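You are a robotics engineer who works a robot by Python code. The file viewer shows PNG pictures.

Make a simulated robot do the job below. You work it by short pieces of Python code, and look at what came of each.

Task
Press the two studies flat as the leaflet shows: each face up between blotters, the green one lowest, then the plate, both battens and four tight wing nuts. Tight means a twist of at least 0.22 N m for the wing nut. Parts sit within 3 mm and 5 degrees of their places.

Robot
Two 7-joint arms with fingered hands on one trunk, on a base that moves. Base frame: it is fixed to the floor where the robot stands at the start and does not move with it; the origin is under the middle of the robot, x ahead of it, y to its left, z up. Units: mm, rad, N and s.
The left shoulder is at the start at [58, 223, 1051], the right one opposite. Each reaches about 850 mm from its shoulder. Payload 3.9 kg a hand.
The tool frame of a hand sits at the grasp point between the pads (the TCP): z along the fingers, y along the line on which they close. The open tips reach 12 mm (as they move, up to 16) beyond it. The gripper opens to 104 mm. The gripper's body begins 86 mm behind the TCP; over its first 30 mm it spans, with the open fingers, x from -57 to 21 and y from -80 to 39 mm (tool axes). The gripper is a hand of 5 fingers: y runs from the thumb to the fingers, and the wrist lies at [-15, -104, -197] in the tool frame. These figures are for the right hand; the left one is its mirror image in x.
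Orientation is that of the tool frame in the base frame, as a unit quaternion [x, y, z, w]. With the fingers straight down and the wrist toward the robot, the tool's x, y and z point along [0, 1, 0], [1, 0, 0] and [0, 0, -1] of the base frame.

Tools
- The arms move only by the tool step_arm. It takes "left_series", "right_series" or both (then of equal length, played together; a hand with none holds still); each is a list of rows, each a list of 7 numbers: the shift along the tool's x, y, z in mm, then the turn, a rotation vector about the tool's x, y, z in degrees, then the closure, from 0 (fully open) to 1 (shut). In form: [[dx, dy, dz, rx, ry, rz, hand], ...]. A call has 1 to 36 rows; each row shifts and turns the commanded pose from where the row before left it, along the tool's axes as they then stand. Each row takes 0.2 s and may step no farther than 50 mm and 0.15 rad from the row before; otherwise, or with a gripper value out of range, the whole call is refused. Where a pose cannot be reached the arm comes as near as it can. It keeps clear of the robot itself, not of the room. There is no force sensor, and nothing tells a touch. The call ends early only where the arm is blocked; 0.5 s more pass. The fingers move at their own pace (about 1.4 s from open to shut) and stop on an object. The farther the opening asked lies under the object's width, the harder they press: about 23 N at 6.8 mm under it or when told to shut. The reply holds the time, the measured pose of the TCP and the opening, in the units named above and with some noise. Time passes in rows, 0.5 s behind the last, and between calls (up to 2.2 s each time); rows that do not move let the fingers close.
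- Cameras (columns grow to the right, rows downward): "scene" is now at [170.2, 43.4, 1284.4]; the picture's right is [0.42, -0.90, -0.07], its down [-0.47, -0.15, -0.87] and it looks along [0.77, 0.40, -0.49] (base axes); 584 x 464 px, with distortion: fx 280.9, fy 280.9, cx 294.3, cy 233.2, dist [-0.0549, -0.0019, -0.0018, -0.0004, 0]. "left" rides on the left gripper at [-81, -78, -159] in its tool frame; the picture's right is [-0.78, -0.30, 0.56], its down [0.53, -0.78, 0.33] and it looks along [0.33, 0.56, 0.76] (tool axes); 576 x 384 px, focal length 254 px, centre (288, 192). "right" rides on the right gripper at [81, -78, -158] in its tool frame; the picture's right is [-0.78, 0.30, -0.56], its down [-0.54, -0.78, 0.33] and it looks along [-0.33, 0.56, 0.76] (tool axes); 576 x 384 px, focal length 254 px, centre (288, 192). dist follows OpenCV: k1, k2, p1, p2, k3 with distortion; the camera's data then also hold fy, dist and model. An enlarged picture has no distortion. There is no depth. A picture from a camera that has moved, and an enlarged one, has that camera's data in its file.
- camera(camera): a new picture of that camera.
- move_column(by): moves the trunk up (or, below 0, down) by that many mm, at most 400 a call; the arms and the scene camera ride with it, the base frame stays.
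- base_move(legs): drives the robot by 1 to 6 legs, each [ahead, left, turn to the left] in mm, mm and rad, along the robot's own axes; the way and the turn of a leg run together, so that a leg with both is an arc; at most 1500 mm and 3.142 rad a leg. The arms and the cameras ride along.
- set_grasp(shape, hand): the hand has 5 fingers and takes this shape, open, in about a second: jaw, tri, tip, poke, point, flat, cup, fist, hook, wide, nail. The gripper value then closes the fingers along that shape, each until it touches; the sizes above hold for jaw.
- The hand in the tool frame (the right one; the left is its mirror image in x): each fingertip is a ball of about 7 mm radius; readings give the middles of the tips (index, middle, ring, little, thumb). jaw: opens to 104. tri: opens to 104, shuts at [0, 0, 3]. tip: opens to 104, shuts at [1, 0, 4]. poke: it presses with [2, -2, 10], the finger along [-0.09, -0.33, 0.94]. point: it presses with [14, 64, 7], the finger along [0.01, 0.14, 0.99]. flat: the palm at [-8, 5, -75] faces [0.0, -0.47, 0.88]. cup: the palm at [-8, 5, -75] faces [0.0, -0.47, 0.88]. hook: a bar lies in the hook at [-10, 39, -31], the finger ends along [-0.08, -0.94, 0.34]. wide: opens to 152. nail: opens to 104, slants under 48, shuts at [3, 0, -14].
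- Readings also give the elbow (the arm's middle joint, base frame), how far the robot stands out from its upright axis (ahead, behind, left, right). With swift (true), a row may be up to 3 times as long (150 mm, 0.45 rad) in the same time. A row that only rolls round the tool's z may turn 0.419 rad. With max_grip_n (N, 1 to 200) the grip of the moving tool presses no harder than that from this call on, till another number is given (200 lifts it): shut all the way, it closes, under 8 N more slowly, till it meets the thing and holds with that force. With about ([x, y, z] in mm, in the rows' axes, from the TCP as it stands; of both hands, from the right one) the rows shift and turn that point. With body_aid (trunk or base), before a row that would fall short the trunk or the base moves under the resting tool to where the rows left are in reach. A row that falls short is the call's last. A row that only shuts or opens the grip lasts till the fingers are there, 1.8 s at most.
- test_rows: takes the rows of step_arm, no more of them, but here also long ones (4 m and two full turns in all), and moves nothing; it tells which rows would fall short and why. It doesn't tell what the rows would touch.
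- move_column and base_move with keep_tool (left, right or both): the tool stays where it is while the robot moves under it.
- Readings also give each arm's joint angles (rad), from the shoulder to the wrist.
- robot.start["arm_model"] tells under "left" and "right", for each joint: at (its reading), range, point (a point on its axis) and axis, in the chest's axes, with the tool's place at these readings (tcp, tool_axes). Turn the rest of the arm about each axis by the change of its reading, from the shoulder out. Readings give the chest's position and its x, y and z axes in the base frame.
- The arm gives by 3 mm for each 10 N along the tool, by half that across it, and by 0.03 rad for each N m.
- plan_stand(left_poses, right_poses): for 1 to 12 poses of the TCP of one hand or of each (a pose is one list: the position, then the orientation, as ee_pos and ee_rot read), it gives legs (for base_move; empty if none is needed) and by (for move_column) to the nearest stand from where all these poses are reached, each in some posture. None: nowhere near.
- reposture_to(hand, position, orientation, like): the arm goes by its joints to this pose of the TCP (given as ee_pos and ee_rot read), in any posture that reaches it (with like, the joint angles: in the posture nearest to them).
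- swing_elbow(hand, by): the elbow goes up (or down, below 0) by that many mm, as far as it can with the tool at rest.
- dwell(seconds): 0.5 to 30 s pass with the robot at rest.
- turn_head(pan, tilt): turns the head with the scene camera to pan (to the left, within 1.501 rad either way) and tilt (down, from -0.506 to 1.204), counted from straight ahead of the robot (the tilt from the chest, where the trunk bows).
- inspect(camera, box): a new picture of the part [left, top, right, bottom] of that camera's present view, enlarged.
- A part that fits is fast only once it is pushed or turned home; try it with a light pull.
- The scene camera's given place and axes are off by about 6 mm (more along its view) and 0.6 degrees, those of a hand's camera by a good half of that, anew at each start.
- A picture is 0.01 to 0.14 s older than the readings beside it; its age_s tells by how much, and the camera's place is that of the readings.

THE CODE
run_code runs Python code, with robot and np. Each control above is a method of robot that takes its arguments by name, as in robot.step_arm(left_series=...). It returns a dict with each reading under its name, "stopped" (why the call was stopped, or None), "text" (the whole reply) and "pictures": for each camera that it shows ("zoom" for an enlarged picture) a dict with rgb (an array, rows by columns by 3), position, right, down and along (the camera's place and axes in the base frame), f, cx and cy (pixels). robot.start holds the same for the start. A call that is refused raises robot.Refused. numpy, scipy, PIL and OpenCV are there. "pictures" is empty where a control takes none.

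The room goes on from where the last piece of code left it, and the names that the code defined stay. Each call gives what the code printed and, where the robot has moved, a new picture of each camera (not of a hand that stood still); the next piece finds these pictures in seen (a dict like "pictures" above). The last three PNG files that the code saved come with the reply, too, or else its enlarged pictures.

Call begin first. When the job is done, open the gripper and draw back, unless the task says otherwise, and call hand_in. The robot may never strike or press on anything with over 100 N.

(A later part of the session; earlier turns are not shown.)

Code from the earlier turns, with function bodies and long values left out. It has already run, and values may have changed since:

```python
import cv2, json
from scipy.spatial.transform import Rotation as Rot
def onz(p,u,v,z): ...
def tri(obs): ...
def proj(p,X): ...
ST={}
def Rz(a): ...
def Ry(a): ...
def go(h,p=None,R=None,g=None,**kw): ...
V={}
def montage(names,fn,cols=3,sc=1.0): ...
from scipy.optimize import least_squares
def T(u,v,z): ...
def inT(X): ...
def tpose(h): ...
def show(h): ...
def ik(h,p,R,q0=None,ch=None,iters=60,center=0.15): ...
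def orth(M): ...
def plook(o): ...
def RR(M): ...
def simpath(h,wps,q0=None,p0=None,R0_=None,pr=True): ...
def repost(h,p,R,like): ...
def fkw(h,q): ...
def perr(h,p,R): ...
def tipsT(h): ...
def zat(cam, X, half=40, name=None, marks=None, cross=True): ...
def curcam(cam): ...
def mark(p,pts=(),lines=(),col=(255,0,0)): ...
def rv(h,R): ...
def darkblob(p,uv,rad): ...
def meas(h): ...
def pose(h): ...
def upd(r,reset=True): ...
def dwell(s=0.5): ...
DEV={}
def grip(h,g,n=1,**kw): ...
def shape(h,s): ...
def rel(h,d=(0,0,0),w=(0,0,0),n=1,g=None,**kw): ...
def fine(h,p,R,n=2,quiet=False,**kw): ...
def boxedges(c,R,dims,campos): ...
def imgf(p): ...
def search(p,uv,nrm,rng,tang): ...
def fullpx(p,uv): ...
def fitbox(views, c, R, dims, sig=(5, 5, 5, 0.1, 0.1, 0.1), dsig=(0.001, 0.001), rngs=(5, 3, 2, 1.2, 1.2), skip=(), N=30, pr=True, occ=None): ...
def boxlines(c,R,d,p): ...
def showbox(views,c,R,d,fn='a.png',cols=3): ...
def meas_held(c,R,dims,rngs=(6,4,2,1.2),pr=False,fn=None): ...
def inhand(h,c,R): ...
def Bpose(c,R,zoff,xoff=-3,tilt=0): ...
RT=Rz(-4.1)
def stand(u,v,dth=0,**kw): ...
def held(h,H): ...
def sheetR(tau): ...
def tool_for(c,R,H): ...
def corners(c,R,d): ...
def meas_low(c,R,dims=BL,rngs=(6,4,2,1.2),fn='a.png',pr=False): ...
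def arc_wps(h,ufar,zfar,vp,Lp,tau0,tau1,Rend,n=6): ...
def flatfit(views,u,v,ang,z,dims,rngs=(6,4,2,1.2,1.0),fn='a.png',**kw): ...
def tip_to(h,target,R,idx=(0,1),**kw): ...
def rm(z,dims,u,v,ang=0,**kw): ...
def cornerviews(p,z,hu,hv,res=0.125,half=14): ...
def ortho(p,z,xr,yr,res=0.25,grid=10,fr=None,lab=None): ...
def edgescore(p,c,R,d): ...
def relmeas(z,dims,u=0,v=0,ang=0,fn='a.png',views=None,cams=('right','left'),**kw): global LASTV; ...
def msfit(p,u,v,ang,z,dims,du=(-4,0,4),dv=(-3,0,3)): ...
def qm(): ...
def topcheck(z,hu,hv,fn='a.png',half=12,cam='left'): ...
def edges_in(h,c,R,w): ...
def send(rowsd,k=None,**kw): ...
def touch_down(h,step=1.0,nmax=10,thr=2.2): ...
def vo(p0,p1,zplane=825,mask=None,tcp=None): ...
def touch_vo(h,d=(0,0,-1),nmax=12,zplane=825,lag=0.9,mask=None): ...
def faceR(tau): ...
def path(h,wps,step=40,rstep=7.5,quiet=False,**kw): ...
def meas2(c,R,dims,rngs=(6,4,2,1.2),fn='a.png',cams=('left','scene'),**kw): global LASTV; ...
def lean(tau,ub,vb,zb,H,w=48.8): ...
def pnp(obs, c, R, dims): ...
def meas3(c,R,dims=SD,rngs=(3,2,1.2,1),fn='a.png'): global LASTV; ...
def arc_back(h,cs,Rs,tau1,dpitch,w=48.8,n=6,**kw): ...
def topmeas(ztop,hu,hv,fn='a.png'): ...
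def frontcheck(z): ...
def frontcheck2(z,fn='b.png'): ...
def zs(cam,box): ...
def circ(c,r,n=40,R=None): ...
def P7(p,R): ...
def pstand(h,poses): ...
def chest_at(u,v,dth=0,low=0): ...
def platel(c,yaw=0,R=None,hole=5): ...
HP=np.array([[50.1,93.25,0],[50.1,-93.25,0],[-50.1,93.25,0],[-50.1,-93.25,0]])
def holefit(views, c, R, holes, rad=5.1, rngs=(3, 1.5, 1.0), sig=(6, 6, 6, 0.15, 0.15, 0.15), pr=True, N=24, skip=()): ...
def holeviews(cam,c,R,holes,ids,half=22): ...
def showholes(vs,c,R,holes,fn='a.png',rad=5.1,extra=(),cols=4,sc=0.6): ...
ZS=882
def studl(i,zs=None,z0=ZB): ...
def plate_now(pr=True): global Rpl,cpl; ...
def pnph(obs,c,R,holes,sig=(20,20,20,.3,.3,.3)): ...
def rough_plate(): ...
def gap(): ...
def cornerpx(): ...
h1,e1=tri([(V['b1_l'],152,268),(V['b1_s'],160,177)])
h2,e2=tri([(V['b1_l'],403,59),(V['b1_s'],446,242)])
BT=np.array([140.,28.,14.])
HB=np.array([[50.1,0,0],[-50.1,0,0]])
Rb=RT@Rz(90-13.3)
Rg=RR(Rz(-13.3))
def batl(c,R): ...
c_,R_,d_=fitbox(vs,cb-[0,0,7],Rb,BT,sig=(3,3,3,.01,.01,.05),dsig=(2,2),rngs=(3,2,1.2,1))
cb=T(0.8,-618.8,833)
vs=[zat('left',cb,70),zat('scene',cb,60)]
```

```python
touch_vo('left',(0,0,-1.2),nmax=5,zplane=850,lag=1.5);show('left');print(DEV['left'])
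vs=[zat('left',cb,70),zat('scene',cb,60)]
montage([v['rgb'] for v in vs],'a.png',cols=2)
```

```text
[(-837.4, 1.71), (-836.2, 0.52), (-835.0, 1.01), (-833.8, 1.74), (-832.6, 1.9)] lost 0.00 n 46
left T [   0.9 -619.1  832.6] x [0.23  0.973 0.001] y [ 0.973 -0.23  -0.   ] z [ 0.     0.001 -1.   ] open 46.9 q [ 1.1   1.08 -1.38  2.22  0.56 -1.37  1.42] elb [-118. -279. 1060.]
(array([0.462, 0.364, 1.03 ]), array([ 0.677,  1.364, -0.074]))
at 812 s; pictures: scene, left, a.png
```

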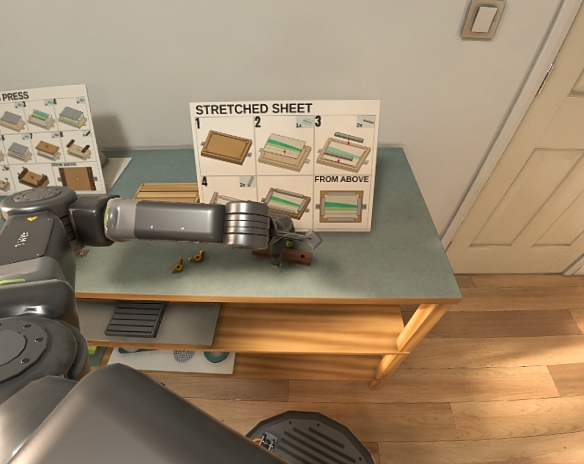

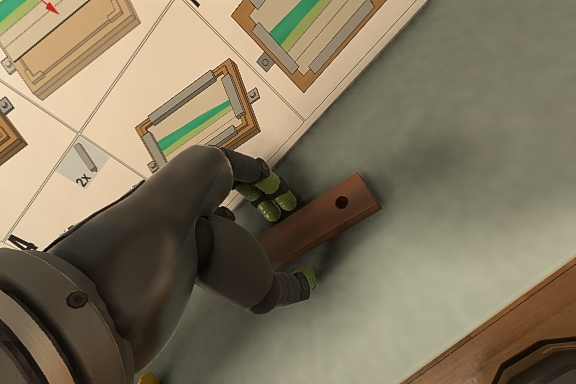

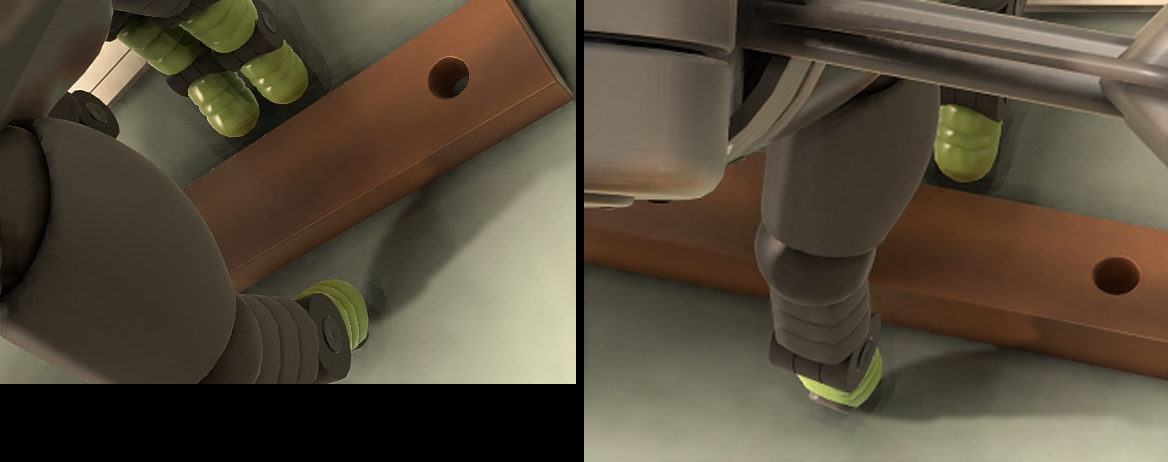

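```python
grip('left',0.78,max_grip_n=200);dwell(0.5);show('left');print(np.array(ST['left_fingertips'])[[0,1,4]].tolist())
rel('left',(0,0,16),n=4,k=0);dwell(1);show('left');print(np.array(ST['left_fingertips'])[[0,1,4]].tolist())
vs=[zat('left',cb+[0,0,16],90),zat('scene',cb+[0,0,16],90)]
montage([mark(v,lines=batl(cb+[0,0,16],Rb)) for v in vs],'a.png',cols=2)
```

```text
left T [   0.9 -619.1  832.6] x [0.23  0.973 0.001] y [ 0.973 -0.23  -0.   ] z [ 0.     0.001 -1.   ] open 25.9 q [ 1.1   1.08 -1.38  2.22  0.56 -1.37  1.42] elb [-118. -279. 1060.]
[[-8.8, 19.7, 4.8], [8.1, 20.0, 3.0], [-0.4, -18.4, 2.3]]
left T [   0.9 -619.1  848.6] x [0.23  0.973 0.001] y [ 0.973 -0.23  -0.   ] z [ 0.     0.001 -1.   ] open 26.4 q [ 1.13  1.08 -1.36  2.24  0.61 -1.4   1.4 ] elb [-115. -276. 1067.]
[[-8.4, 19.8, 3.7], [8.5, 20.2, 3.0], [-1.1, -19.8, 1.5]]
at 816 s; pictures: scene, left, a.png
```

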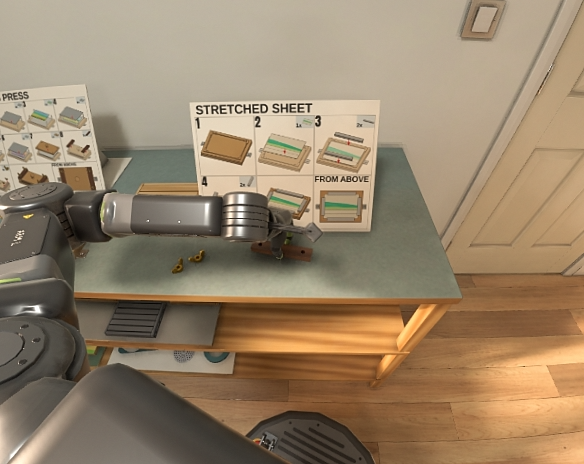

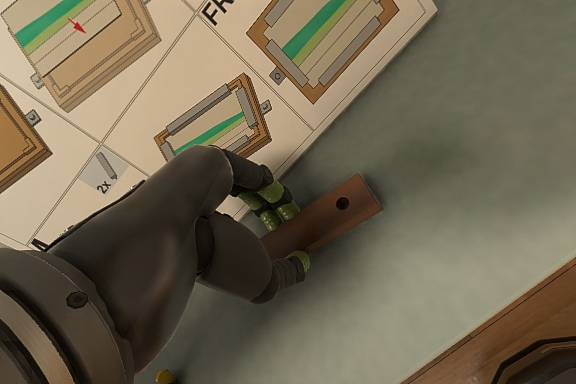

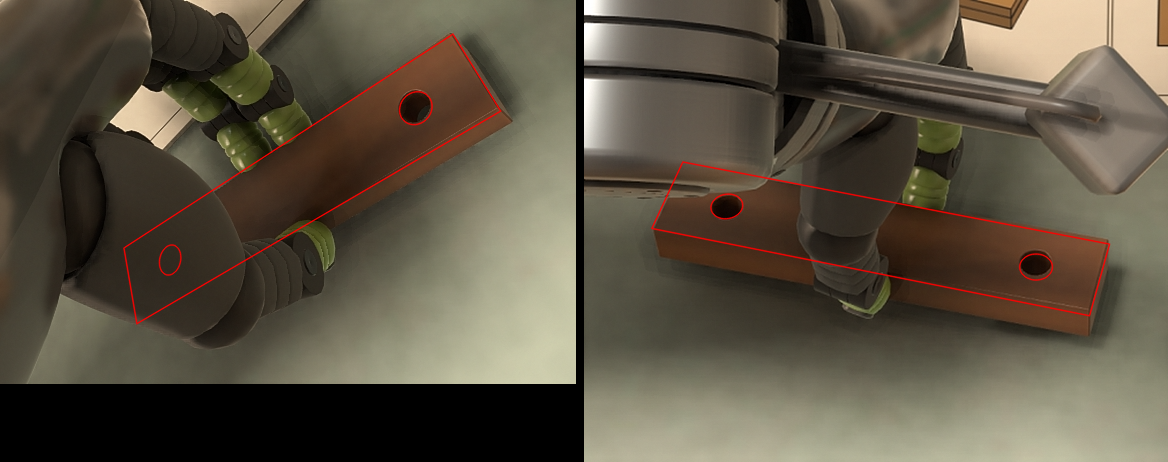

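```python
HBL=inhand('left',cb+[0,0,16],Rb)
go('left',T(-10,-619,960),Rg,step=20)
stand(-450,-330,-24)
upd(robot.base_move(legs=[[0.,0.,float(np.radians(24))]],keep_tool='left'))
show('left');show('right')
q=np.array(ST['left_joint angles'])
for sv in(-192,-250):
  ch=chest_at(-435,sv,0,130)
  for X in(T(0,93,900),T(0,-93,900)):
    qq=q.copy()
    for yaw in(0,-30,-60,-90):
        qq,err,mg,pts=ik('left',X,RR(Rz(yaw)),qq,ch)
    print(sv,inT(X),'err %.1f mg %.2f'%(err,mg),qq.round(2),'el',inT(pts[3]).round())
```

```text
left T [ -10.3 -618.5  962. ] x [0.232 0.973 0.   ] y [ 0.973 -0.232  0.002] z [ 0.002 -0.    -1.   ] open 24.9 q [ 1.36  1.09 -1.21  2.34  0.93 -1.62  1.35] elb [-104. -280. 1108.]
base [643.9, 302.7, -0.494] chest [634.0, 306.7, 1147.2]
T stand [-451.1 -327.3    0. ]
left T [  26.4 -288.2  961.8] x [0.23  0.973 0.007] y [ 0.973 -0.23   0.   ] z [ 0.002  0.007 -1.   ] open 24.6 q [ 1.43  0.53 -1.28  1.99  0.88 -1.55  1.13] elb [-133.   41. 1091.]
right T [ -98.4 -670.1  981.2] x [0.006 1.    0.01 ] y [ 0.364 -0.011  0.931] z [ 0.931 -0.002 -0.364] open 92.0 q [-0.82  0.61  0.38  2.46 -1.68 -0.35  2.32] elb [-616. -745.  965.]
-192 [  0.  93. 900.] err 0.0 mg 0.65 [ 1.13  1.12 -1.04  1.66  1.94 -1.36 -1.14] el [-263.  317. 1077.]
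-192 [ -0. -93. 900.] err 0.0 mg 0.72 [ 1.26  0.77 -1.21  1.79  1.71 -1.18 -0.66] el [-174.  246. 1060.]
-250 [  0.  93. 900.] err 0.0 mg 0.55 [ 1.07  1.17 -0.95  1.54  1.97 -1.46 -1.28] el [-279.  267. 1077.]
-250 [ -0. -93. 900.] err 0.0 mg 0.72 [ 1.22  0.9  -1.15  1.79  1.79 -1.23 -0.8 ] el [-204.  218. 1063.]
at 824 s; pictures: scene, right, left
```

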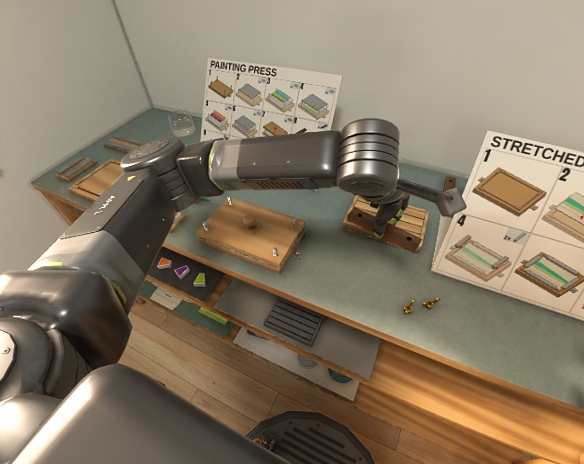

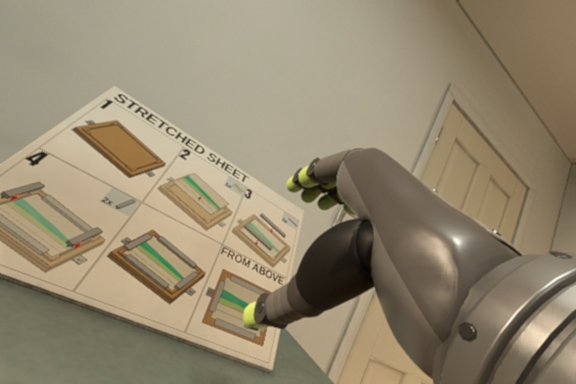

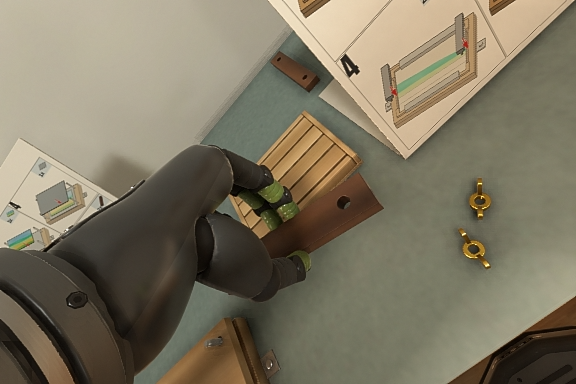

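```python
R90=RR(Rz(-90))
go('left',T(10,-200,960),R90,step=25,rstep=7)
stand(-440,-90,0);show('left')
upd(robot.turn_head(pan=0.35,tilt=0.85),False)
p,Rh=tool_for(T(0,93.25-40,915),RT,HBL)
print(inT(p),(RT.T@Rh).round(2))
go('left',T(0,93,935),R90,step=20)
cbt,Rbt=held('left',HBL)
vs=[zat('left',cbt,90),zat('scene',cbt,90)]
montage([mark(v,lines=batl(cbt,Rbt)+studl(0)[:2]+studl(2)[:2]) for v in vs],'a.png',cols=2)
```

```text
left T [  10.3 -199.3  959.9] x [ 1.    -0.     0.003] y [-0.    -1.     0.004] z [ 0.003 -0.004 -1.   ] open 24.5 q [ 1.33  0.8  -1.12  1.7   1.82 -1.33 -0.72] elb [-185.  111. 1083.]
base [669.0, 543.5, -0.06] chest [657.0, 544.5, 1148.0]
T stand [-443.3  -85.3    0. ]
left T [ 16.1  50.7 958.1] x [1.    0.016 0.002] y [ 0.016 -1.     0.006] z [ 0.002 -0.006 -1.   ] open 24.5 q [ 1.34  0.8  -1.12  1.71  1.81 -1.33 -0.72] elb [-183.  360. 1086.]
[ -0.263  53.129 914.57 ] [[ 1. -0.  0.]
 [-0. -1.  0.]
 [ 0. -0. -1.]]
left T [ -0.3  93.3 935.8] x [ 1.    -0.001  0.002] y [-0.001 -1.    -0.001] z [ 0.002  0.001 -1.   ] open 24.5 q [ 1.26  0.92 -1.1   1.76  1.84 -1.33 -0.82] elb [-214.  387. 1078.]
at 831 s; pictures: scene, right, left, a.png
```

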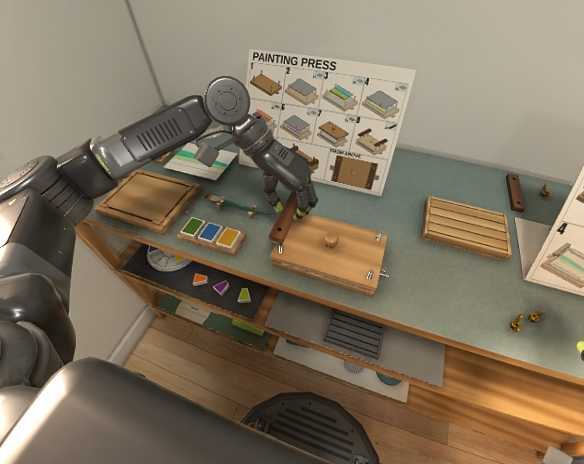

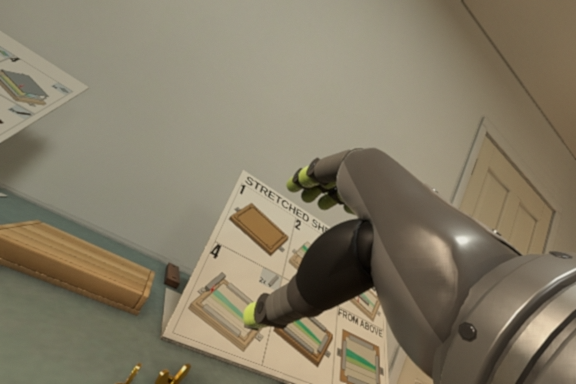

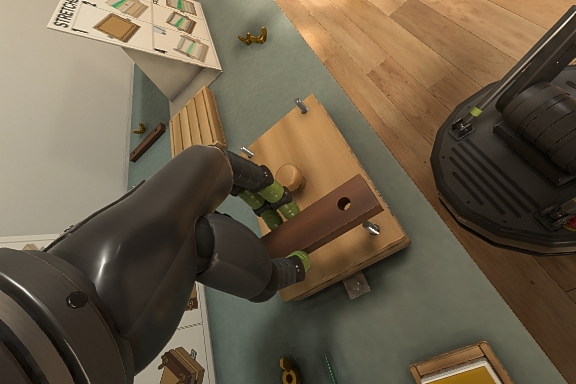

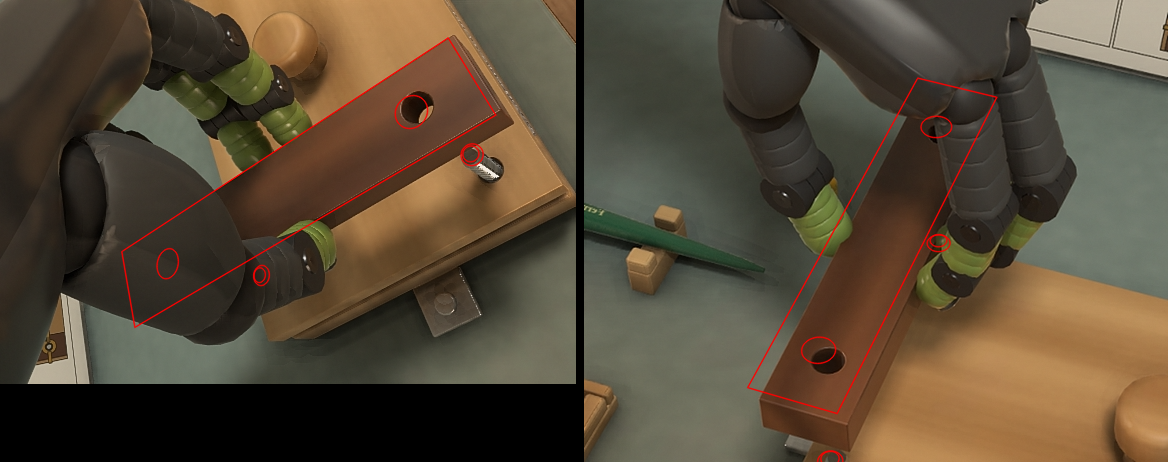

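```python
def seg(A,B,n=14):
    A=np.array(A,float);B=np.array(B,float);t=np.linspace(0,1,n)[:,None];return A+(B-A)*t,np.tile((B-A)/np.linalg.norm(B-A),(n,1))
def arc(c,r,a0=0,a1=360,n=20):
    a=np.radians(np.linspace(a0,a1,n,endpoint=(a1-a0)<360));return np.array(c)+r*np.stack([np.cos(a),np.sin(a),0*a],1),np.stack([-np.sin(a),np.cos(a),0*a],1)
def cfit(views,c,R,sig=(4,4,4,.08,.08,.08),rngs=(4,2.5,1.5,.8),vsig=1.5,pr=True):
    # views: list of (pic,[curves],group); group>0 gets an own shift of the camera
    G=max(g for _,_,g in views);x=np.zeros(6+3*G);sg=np.r_[sig,[vsig]*(3*G)]
    def st(x,g=0): return c+R@x[:3]+(x[3+3*g:6+3*g] if g else 0),R@Rot.from_rotvec(x[3:6]).as_matrix()
    for rm in rngs:
        obs=[]
        for vi,(p,cur,g) in enumerate(views):
            c1,R1=st(x,g);im=np.log(cv2.GaussianBlur(p['rgb'].astype(np.float32),(0,0),0.9)+25)
            for ci,(L,D) in enumerate(cur):
                X=L@R1.T+c1;uv=proj(p,X);t=proj(p,X+0.2*D@R1.T)-uv;t/=np.linalg.norm(t,axis=1)[:,None];n=np.stack([-t[:,1],t[:,0]],1)
                sc=p['f']/((X-p['position'])@p['along']).mean();ts=np.arange(-max(rm*sc,2.5)-1.5,max(rm*sc,2.5)+1.6,.5)
                I=0
                for k in(-2,0,2):
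                    S=(uv[:,None]+n[:,None]*ts[None,:,None]+k*t[:,None]).astype(np.float32);I=I+cv2.remap(im,S[...,0],S[...,1],cv2.INTER_LINEAR)/3
                d=np.linalg.norm(I[:,4:]-I[:,:-4],axis=2);tt=ts[2:-2];j=(d*(1-.3*np.abs(tt)/tt.max())).argmax(1)
                ok=(S[...,0].min(1)>2)&(S[...,0].max(1)<im.shape[1]-3)&(S[...,1].min(1)>2)&(S[...,1].max(1)<im.shape[0]-3)&(d.max(1)>.04)&(j>0)&(j<len(tt)-1)
                if ok.sum()>2: obs.append((p,L[ok],(uv+n*tt[j][:,None])[ok],n[ok],sc,g,vi,ci))
        def res(x,full=False):
            r=[]
            for p,L,m,n,sc,g,_,_ in obs:
                c1,R1=st(x,g);r.append(((proj(p,L@R1.T+c1)-m)*n).sum(1)/sc)
            if full: return r
            e=np.concatenate(r)/(0.1*rm+.1);return np.r_[np.sign(e)*np.sqrt(np.log1p(e*e))*.7,x/sg]
        x=least_squares(res,x,x_scale=np.r_[1,1,1,.01,.01,.01,[1]*(3*G)],max_nfev=25).x
    c1,R1=st(x);sh=[np.zeros(3)]+[x[3+3*g:6+3*g] for g in range(1,G+1)]
    if pr: print('c',inT(c1).round(2),'rot',np.degrees(Rot.from_matrix(RT.T@R1).as_rotvec()).round(2),'shifts',[(RT.T@s).round(1) for s in sh[1:]],'\n  res',[(o[6],o[7],int((np.abs(r)<.4).sum()),len(r)) for o,r in zip(obs,res(x,True))])
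    return c1,R1,sh
def cshow(views,c,R,sh,fn='a.png',extra=(),cols=3,sc=1.0):
    montage([mark(p,lines=[L@R.T+c+sh[g] for L,_ in cur]+list(extra)) for p,cur,g in views],fn,cols=cols,sc=sc)
# batten frame: x along u, origin at the middle of its top
hb=14.
curL=[arc([-50.1,0,0],5),seg([-68,-14,0],[-24,-14,0]),seg([-68,14,-hb],[-22,14,-hb]),seg([-68,14,0],[-22,14,0]),seg([-70,-12,0],[-70,12,0],6),seg([12,-14,0],[22,-14,0],4)]
curS=[arc([-50.1,0,0],5),seg([-68,14,0],[-15,14,0]),seg([15,14,0],[50,14,0]),seg([-68,-14,-hb],[-22,-14,-hb]),seg([-70,-12,-hb],[-70,12,-hb],6),seg([-70,-12,0],[-70,12,0],6)]
go('left',T(0,93,901),R90,step=10)
cbt=held('left',HBL)[0]+RT@np.array([-1.5,-1,0]);Rbt=RT.copy()
def batviews(c): return [(zat('left',c+RT@np.array([-30,0,0]),55),curL,0),(zat('scene',c+RT@np.array([-15,0,0]),60),curS,1)]
vs=batviews(cbt);cbt,Rbt,sh=cfit(vs,cbt,Rbt);cshow(vs,cbt,Rbt,sh,extra=studl(2,z0=860.3))
```

```text
left T [ -0.2  93.1 901.1] x [ 1.    -0.001  0.001] y [-0.001 -1.    -0.002] z [ 0.001  0.002 -1.   ] open 24.5 q [ 1.19  0.91 -1.12  1.74  1.8  -1.27 -0.86] elb [-218.  383. 1063.]
c [ -0.61  92.61 896.9 ] rot [ 0.03 -0.4   0.46] shifts [array([ 1.7, -1. , -1.1])] 
  res [(0, 0, 20, 20), (0, 1, 14, 14), (0, 2, 14, 14), (0, 3, 14, 14), (0, 4, 5, 6), (0, 5, 4, 4), (1, 0, 20, 20), (1, 1, 14, 14), (1, 2, 14, 14), (1, 3, 9, 10), (1, 5, 4, 4)]
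at 833 s; pictures: scene, left, a.png
```

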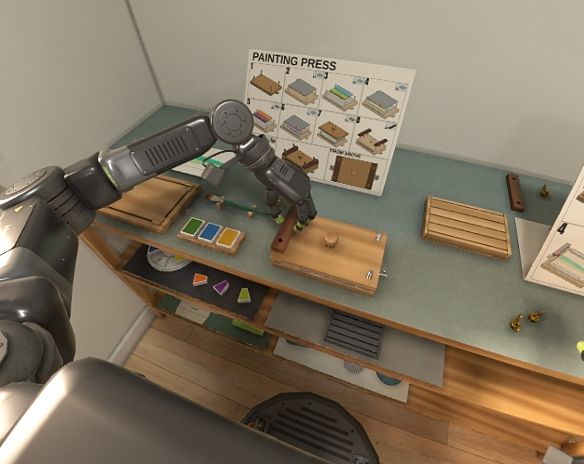

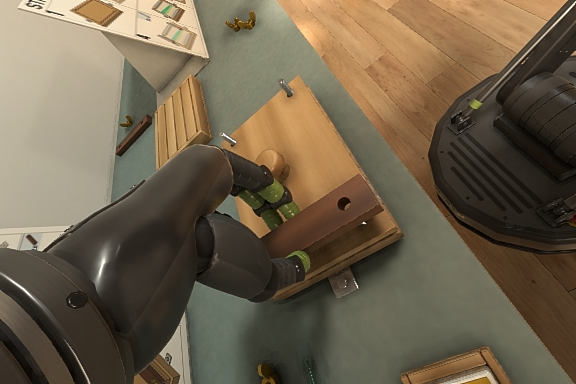

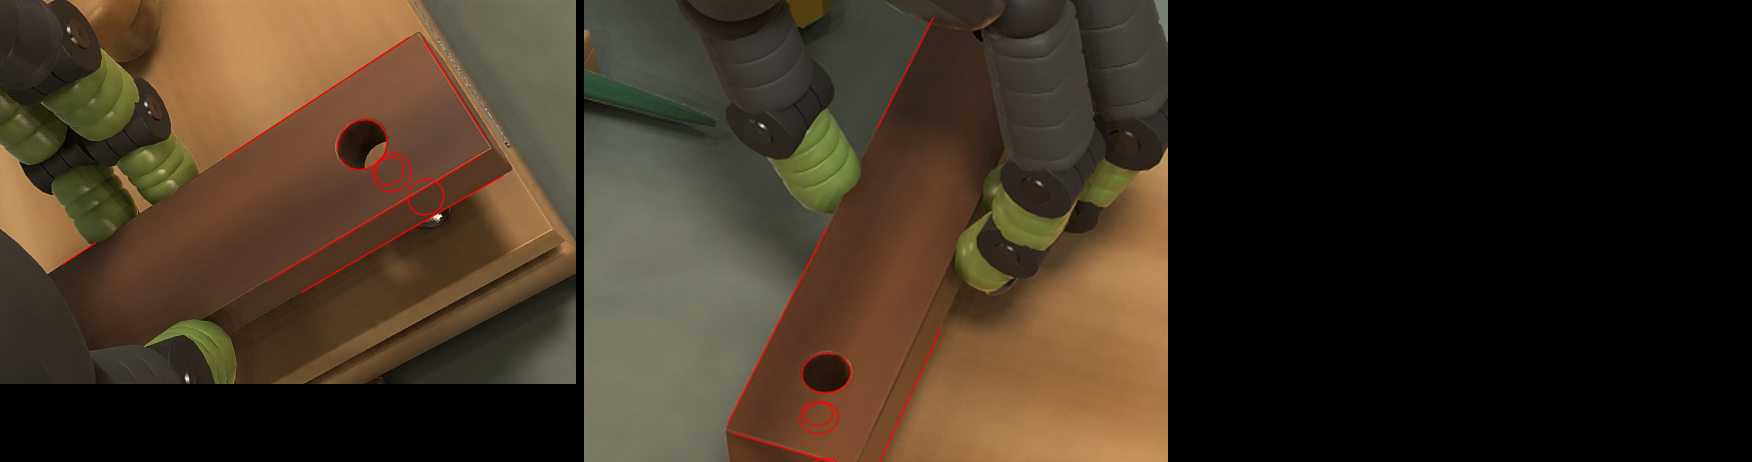

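```python
rel('left',(0,0,3),k=0);rel('left',(0,-20,0),n=2,k=0)
cbt=cbt+RT@np.array([0,-20,3])
vs=batviews(cbt);cbt,Rbt,sh=cfit(vs,cbt,Rbt)
ZP=860.3
curStud=[arc([0,0,0],3.0,n=16)]
sv=[(zat('left',T(-50.1,93.25,875),22),curStud,0)]
cs_,_,_=cfit(sv,T(-50.1,93.25,ZS),RT,sig=(3,3,.01,1e-4,1e-4,1e-4),rngs=(2.5,1.5,.8,.5))
s2=zat('scene',T(-50.1,93.25,875),25)
montage([mark(sv[0][0],lines=[circ(cs_,3),circ(cs_-[0,0,2.5],4),circ(cs_-[0,0,ZS-ZP],4)]),mark(s2,lines=studl(2,z0=ZP)),mark(vs[0][0],lines=[L@Rbt.T+cbt for L,_ in curL])],'a.png')
```

```text
c [ -0.33  72.34 900.63] rot [1.67 2.34 0.11] shifts [array([ 0.9, -1.1, -0.9])] 
  res [(0, 0, 19, 19), (0, 1, 14, 14), (0, 2, 13, 13), (0, 3, 14, 14), (0, 4, 5, 6), (0, 5, 4, 4), (1, 0, 20, 20), (1, 1, 14, 14), (1, 2, 14, 14), (1, 3, 11, 11), (1, 5, 6, 6)]
c [-48.44  94.57 882.  ] rot [-0. -0.  0.] shifts [] 
  res [(0, 0, 15, 15)]
at 834 s; pictures: scene, left, a.png
```

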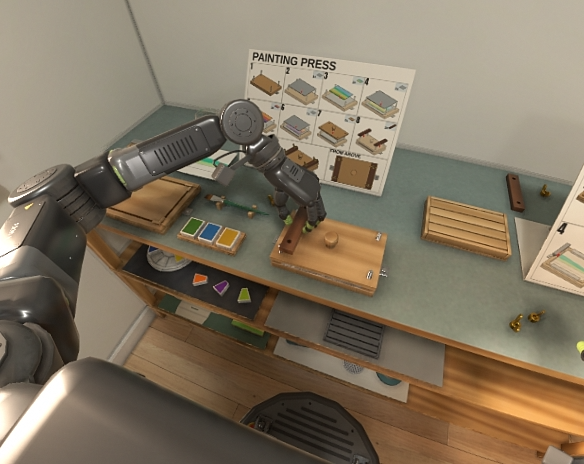

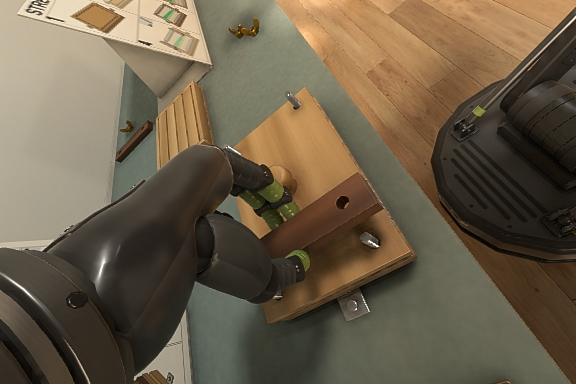

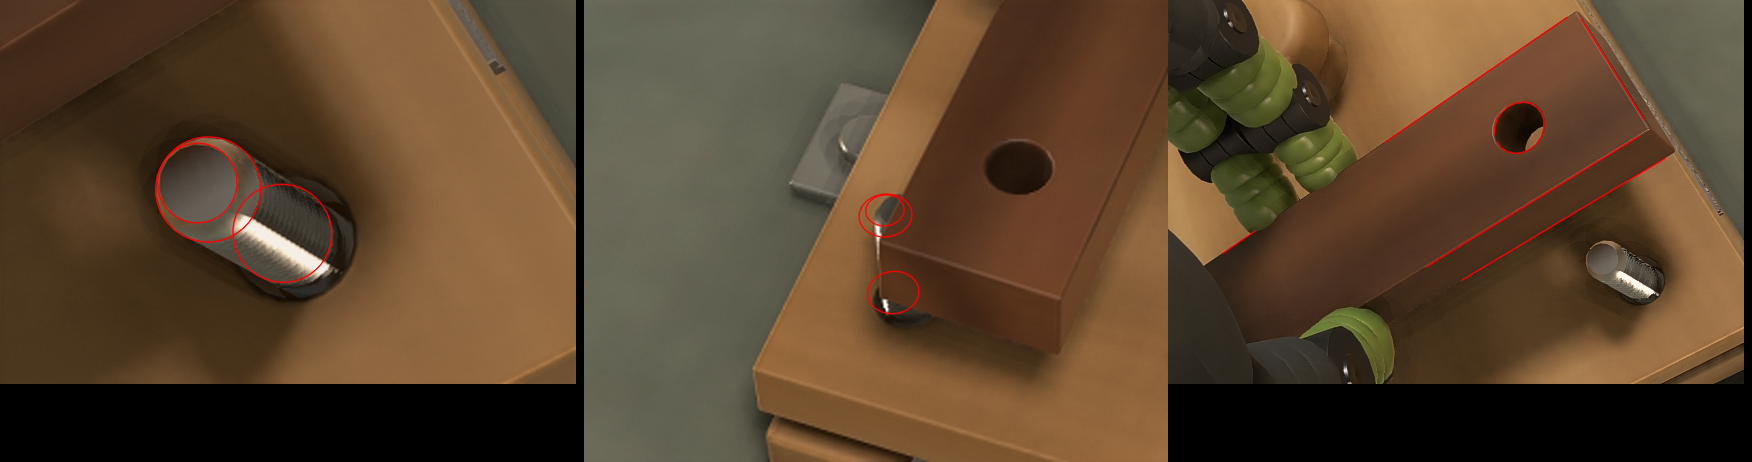

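```python
def turn_about(h,X,w,d=(0,0,0),n=2,**kw):
    p,R=pose(h);Q=Rot.from_rotvec(RT@np.radians(w)).as_matrix()
    return go(h,X+Q@(p-X)+RT@np.array(d,float),Q@R,step=6,rstep=1.5,quiet=True,k=0,**kw)
def rotT(R): return np.degrees(Rot.from_matrix(RT.T@R).as_rotvec())
def studfit(cam,i,z=None,half=22,guess=None):
    z=ZS if z is None else z;X=T(*HP[i][:2],z) if guess is None else guess
    sv=[(zat(cam,X-[0,0,5],half),curStud,0)]
    c,_,_=cfit(sv,X,RT,sig=(3,3,.01,1e-4,1e-4,1e-4),rngs=(2.5,1.5,.8,.5),pr=False)
    return c,mark(sv[0][0],lines=[circ(c,3),circ(c-[0,0,2.5],4)])
turn_about('left',cbt,-rotT(Rbt),(2,0,0));Rbt=RT.copy();cbt=cbt+RT@np.array([2,0,0])
vs=batviews(cbt);cbt,Rbt,sh=cfit(vs,cbt,Rbt)
cs_,im=studfit('left',2);print('stud',inT(cs_).round(2),'hole bottom',inT(cbt+Rbt@np.array([-50.1,0,-14])).round(2),tpose('left')[0],np.array(ST['left_fingertips'])[[0,1,4]].tolist())
montage([im]+[mark(p,lines=[L@Rbt.T+cbt+sh[g] for L,_ in cur]) for p,cur,g in vs],'a.png')
```

```text
c [  0.71  72.85 901.75] rot [-0.93  0.25  0.3 ] shifts [array([ 1. , -1.1, -1.4])] 
  res [(0, 0, 20, 20), (0, 1, 14, 14), (0, 2, 13, 13), (0, 3, 14, 14), (0, 4, 5, 6), (0, 5, 4, 4), (1, 0, 20, 20), (1, 1, 13, 14), (1, 2, 12, 13), (1, 3, 11, 11), (1, 5, 5, 5)]
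stud [-48.96  94.1  882.  ] hole bottom [-49.45  72.35 887.97] [  1.649  73.238 904.067] [[-9.6, 20.2, 3.9], [8.2, 20.9, 4.6], [0.0, -17.7, 2.4]]
at 835 s; pictures: scene, a.png
```

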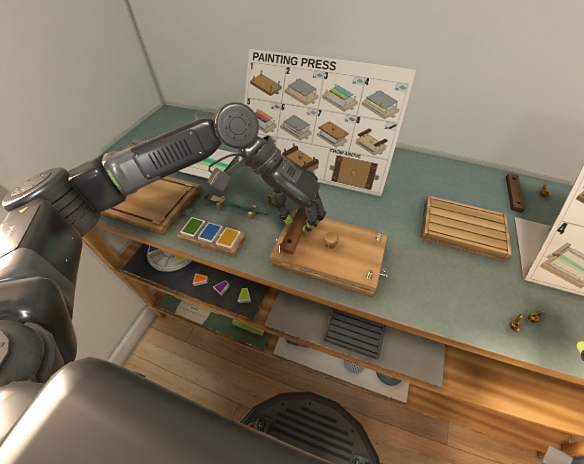

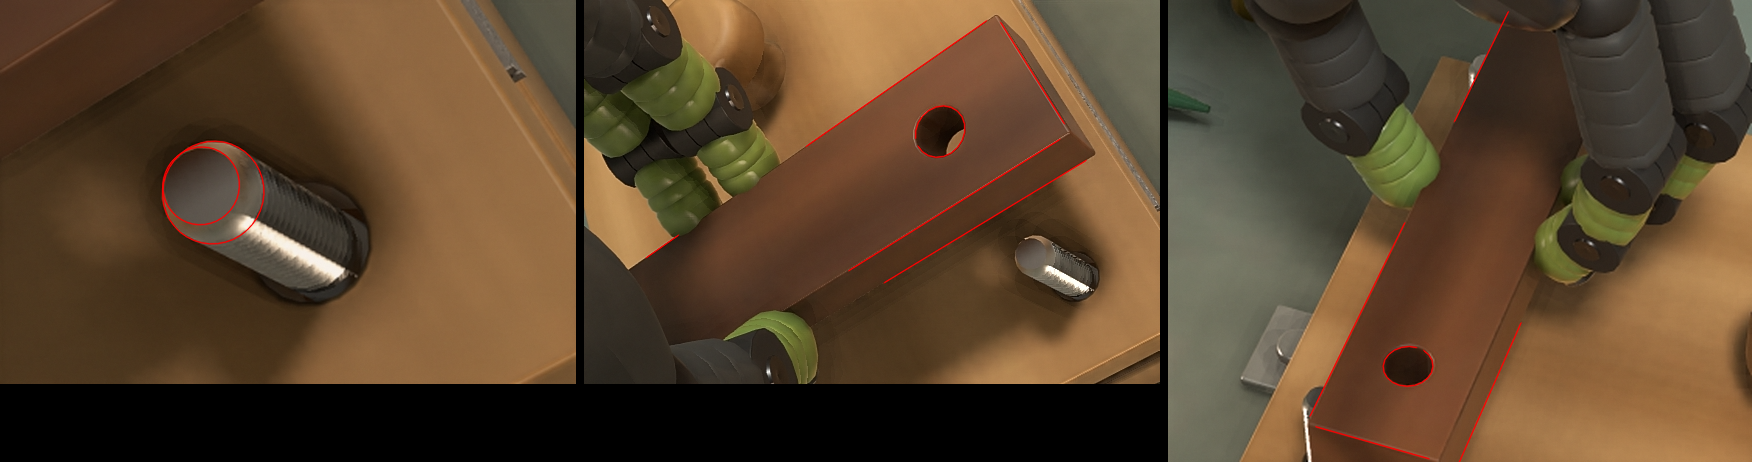

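```python
hbn=cbt+Rbt@np.array([-50.1,0,-14]);d=RT.T@(cs_-hbn);d[2]=0
w=-rotT(Rbt)*np.array([.6,1,1])
turn_about('left',hbn,w,d);Q=Rot.from_rotvec(RT@np.radians(w)).as_matrix();cbt=hbn+Q@(cbt-hbn)+RT@d;Rbt=Q@Rbt
ims=[]
for dz in(-4,-4,-3):
    rel('left',(0,0,dz),n=2,k=0);cbt=cbt+[0,0,dz]
    vs=batviews(cbt);cbt,Rbt,sh=cfit(vs,cbt,Rbt,rngs=(3,1.5,.8));print(tpose('left')[0],DEV['left'][0].round(1))
    ims.append(zat('left',cbt+Rbt@np.array([-50.1,0,-5]),22)['rgb'])
    if np.abs(rotT(Rbt)[:2]).max()>2.5: break
montage(ims+[v[0]['rgb'] for v in vs],'a.png')
```

```text
c [  2.61  92.59 897.5 ] rot [ 0.27 -0.72  0.78] shifts [array([ 0.6, -0. , -1.6])] 
  res [(0, 0, 19, 20), (0, 1, 14, 14), (0, 2, 14, 14), (0, 3, 14, 14), (0, 4, 5, 6), (0, 5, 4, 4), (1, 0, 20, 20), (1, 1, 14, 14), (1, 2, 12, 12), (1, 3, 11, 11), (1, 5, 4, 4)]
[  2.064  94.558 900.299] [-1.1 -1.3  2. ]
c [  2.38  92.34 893.85] rot [-0.72 -1.74  1.05] shifts [array([ 0.2,  0.1, -0.6])] 
  res [(0, 0, 18, 20), (0, 1, 14, 14), (0, 2, 13, 14), (0, 3, 14, 14), (0, 4, 5, 6), (0, 5, 4, 4), (1, 0, 20, 20), (1, 1, 14, 14), (1, 2, 11, 12), (1, 3, 2, 3), (1, 5, 4, 4)]
[  2.064  94.558 896.299] [-0.1 -0.6  0.9]
c [  1.98  93.74 891.48] rot [-0.47  0.03  0.49] shifts [array([ 0.8, -1.2, -1. ])] 
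  res [(0, 0, 20, 20), (0, 1, 14, 14), (0, 2, 14, 14), (0, 3, 14, 14), (0, 4, 5, 6), (0, 5, 4, 4), (1, 0, 20, 20), (1, 1, 14, 14), (1, 2, 11, 11), (1, 3, 4, 5), (1, 5, 5, 5)]
[  2.064  94.558 893.299] [-0.3  0.6  0.1]
at 839 s; pictures: scene, left, a.png
```

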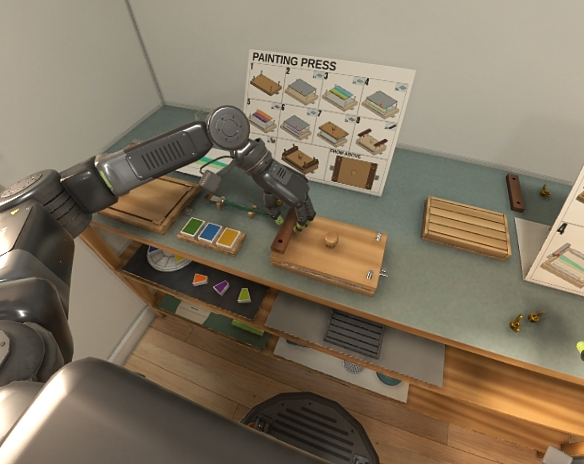

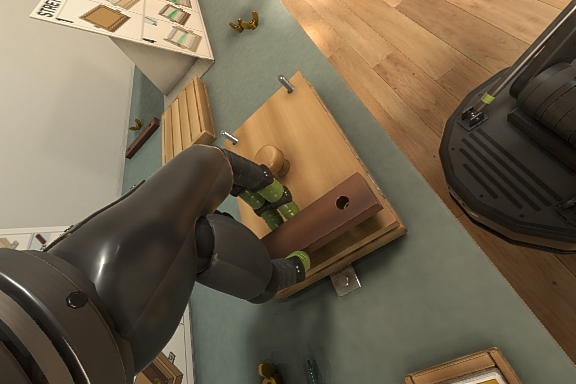

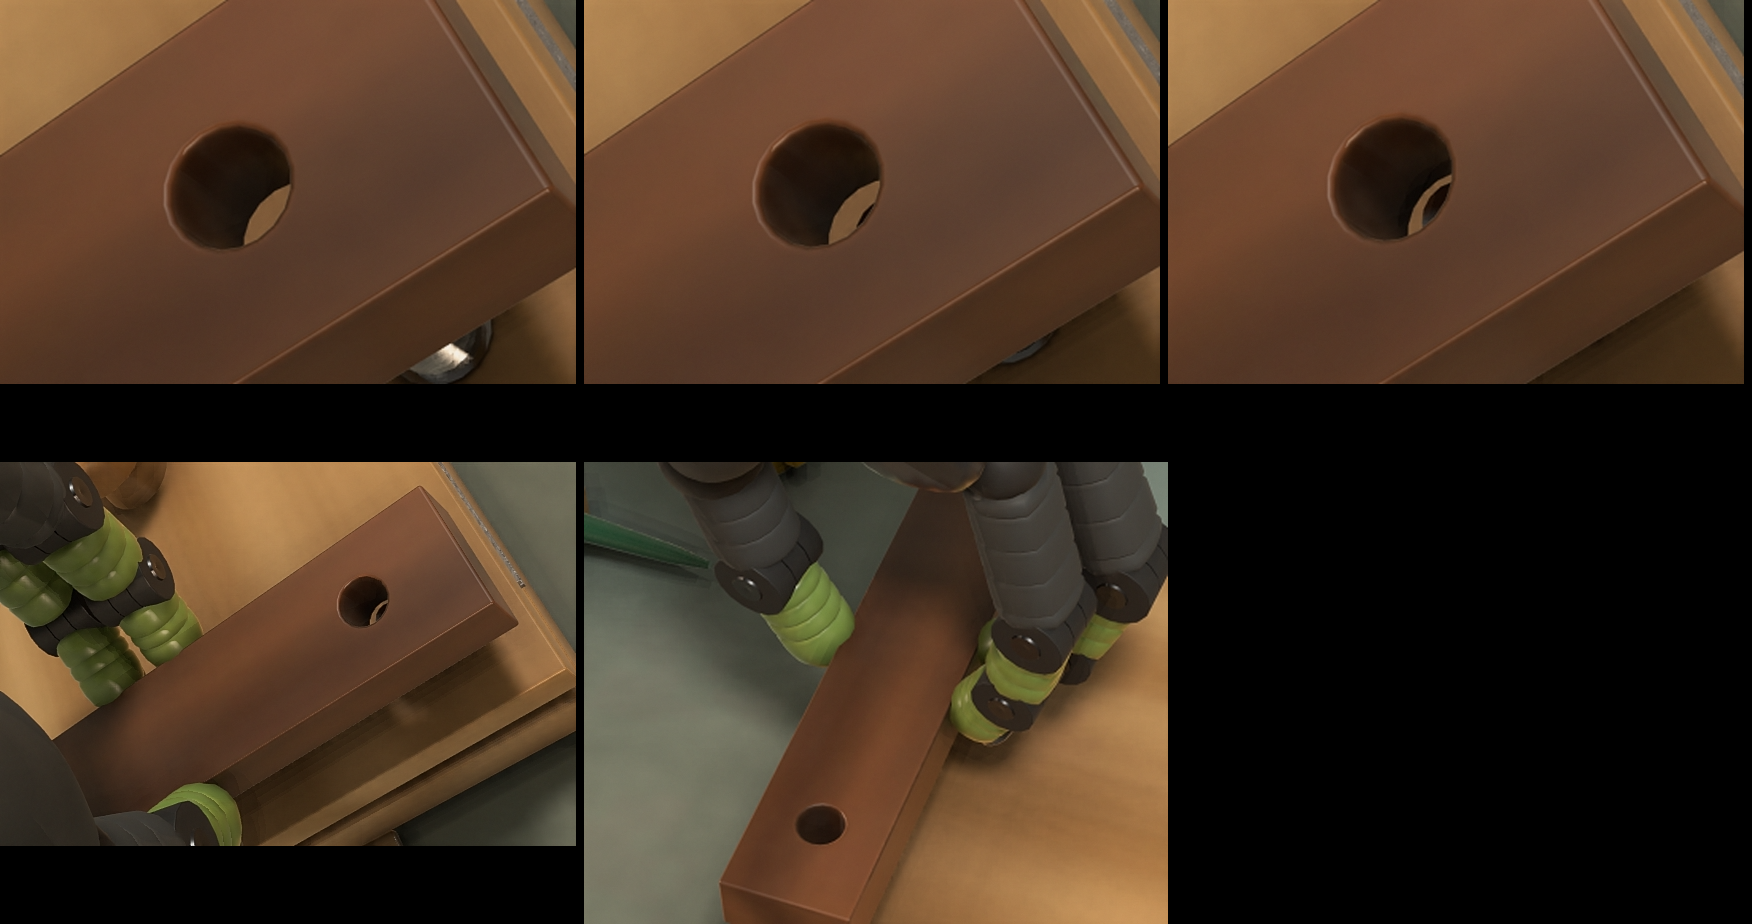

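```python
ims=[]
for dz in(-4,-4,-5):
    rel('left',(0,0.2,dz),n=2,k=0);cbt=cbt+[0,0,dz]
    vs=batviews(cbt);cbt,Rbt,sh=cfit(vs,cbt,Rbt,rngs=(3,1.5,.8));print(tpose('left')[0],DEV['left'][0].round(1))
    ims.append(zat('left',cbt+Rbt@np.array([-50.1,0,-5]),22)['rgb'])
    if np.abs(rotT(Rbt)[:2]).max()>2.5: break
montage(ims+[v[0]['rgb'] for v in vs],'a.png')
```

```text
c [  2.02  92.94 885.92] rot [-1.32 -1.13  0.17] shifts [array([ 0.6, -0.9, -0.6])] 
  res [(0, 0, 20, 20), (0, 1, 14, 14), (0, 2, 14, 14), (0, 3, 14, 14), (0, 4, 5, 6), (0, 5, 4, 4), (1, 0, 20, 20), (1, 1, 14, 14), (1, 2, 11, 11), (1, 3, 2, 4), (1, 5, 4, 4)]
[  2.064  94.758 889.299] [-0.3 -1.5  0.9]
c [  1.8   92.98 882.82] rot [-1.43 -1.96  0.92] shifts [array([ 0.3, -1.1,  0.5])] 
  res [(0, 0, 16, 19), (0, 1, 14, 14), (0, 2, 14, 14), (0, 3, 14, 14), (0, 4, 5, 6), (0, 5, 4, 4), (1, 0, 20, 20), (1, 1, 14, 14), (1, 2, 11, 11), (1, 3, 3, 11), (1, 5, 3, 3)]
[  2.064  94.958 885.299] [-0.3 -0.3  1. ]
c [  1.42  94.56 878.69] rot [-1.17 -1.7  -0.11] shifts [array([ 0.4, -2.1,  0.2])] 
  res [(0, 0, 15, 20), (0, 1, 14, 14), (0, 2, 14, 14), (0, 3, 14, 14), (0, 4, 5, 6), (0, 5, 4, 4), (1, 0, 19, 20), (1, 1, 14, 14), (1, 2, 10, 10), (1, 3, 3, 10), (1, 5, 4, 4)]
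[  2.064  95.158 880.299] [-0.3 -1.2  1.9]
at 841 s; pictures: scene, left, a.png
```

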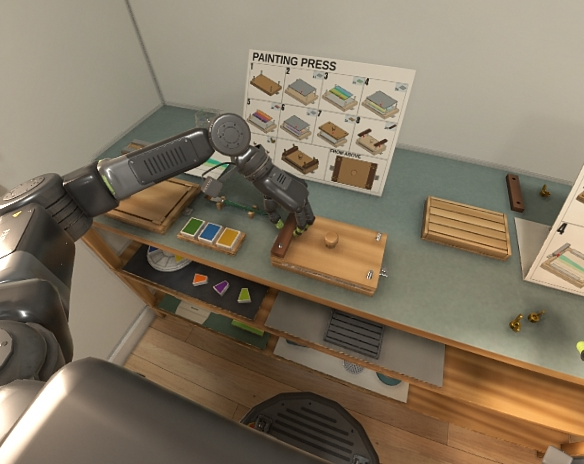

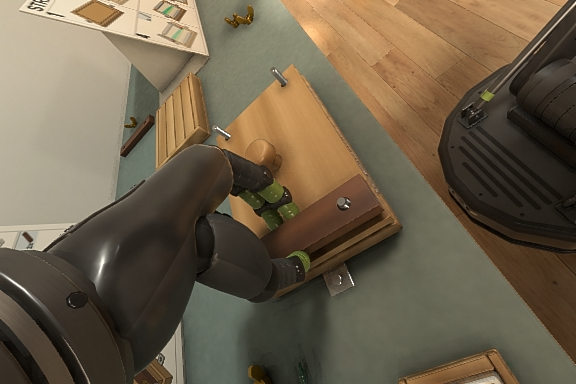

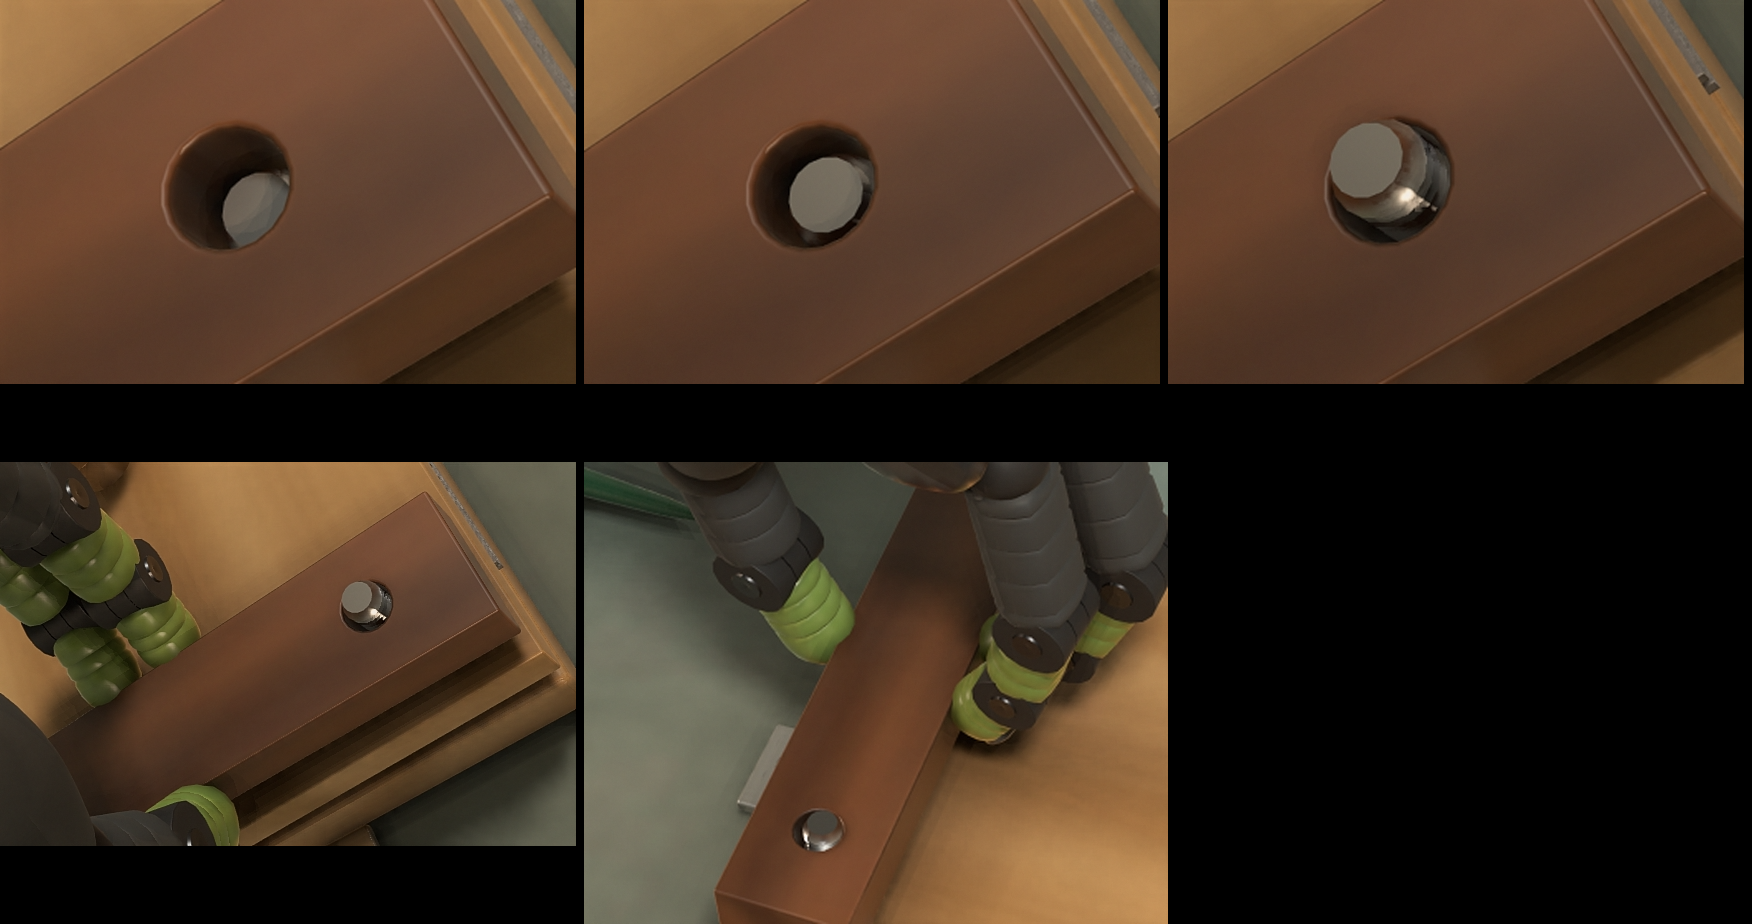

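```python
rel('left',(0,0.3,-5.5),n=3,k=0);a=zat('scene',T(-50,93,870),30)
grip('left',0.58)
b=zat('scene',T(-50,93,870),30)
rel('left',(0,0,45),n=3,k=0)
go('left',T(0,20,960),RR(Rz(-60)),step=25)
c=zat('scene',T(0,93,870),70)
montage([a['rgb'],b['rgb'],c['rgb']],'a.png')
```

```text
left T [  2.1  18.1 961. ] x [ 0.865  0.502 -0.   ] y [ 0.502 -0.865  0.001] z [ 0.    -0.001 -1.   ] open 43.0 q [ 1.33  0.83 -1.16  1.98  1.43 -1.18  0.05] elb [-191.  367. 1085.]
at 847 s; pictures: scene, left, a.png
```

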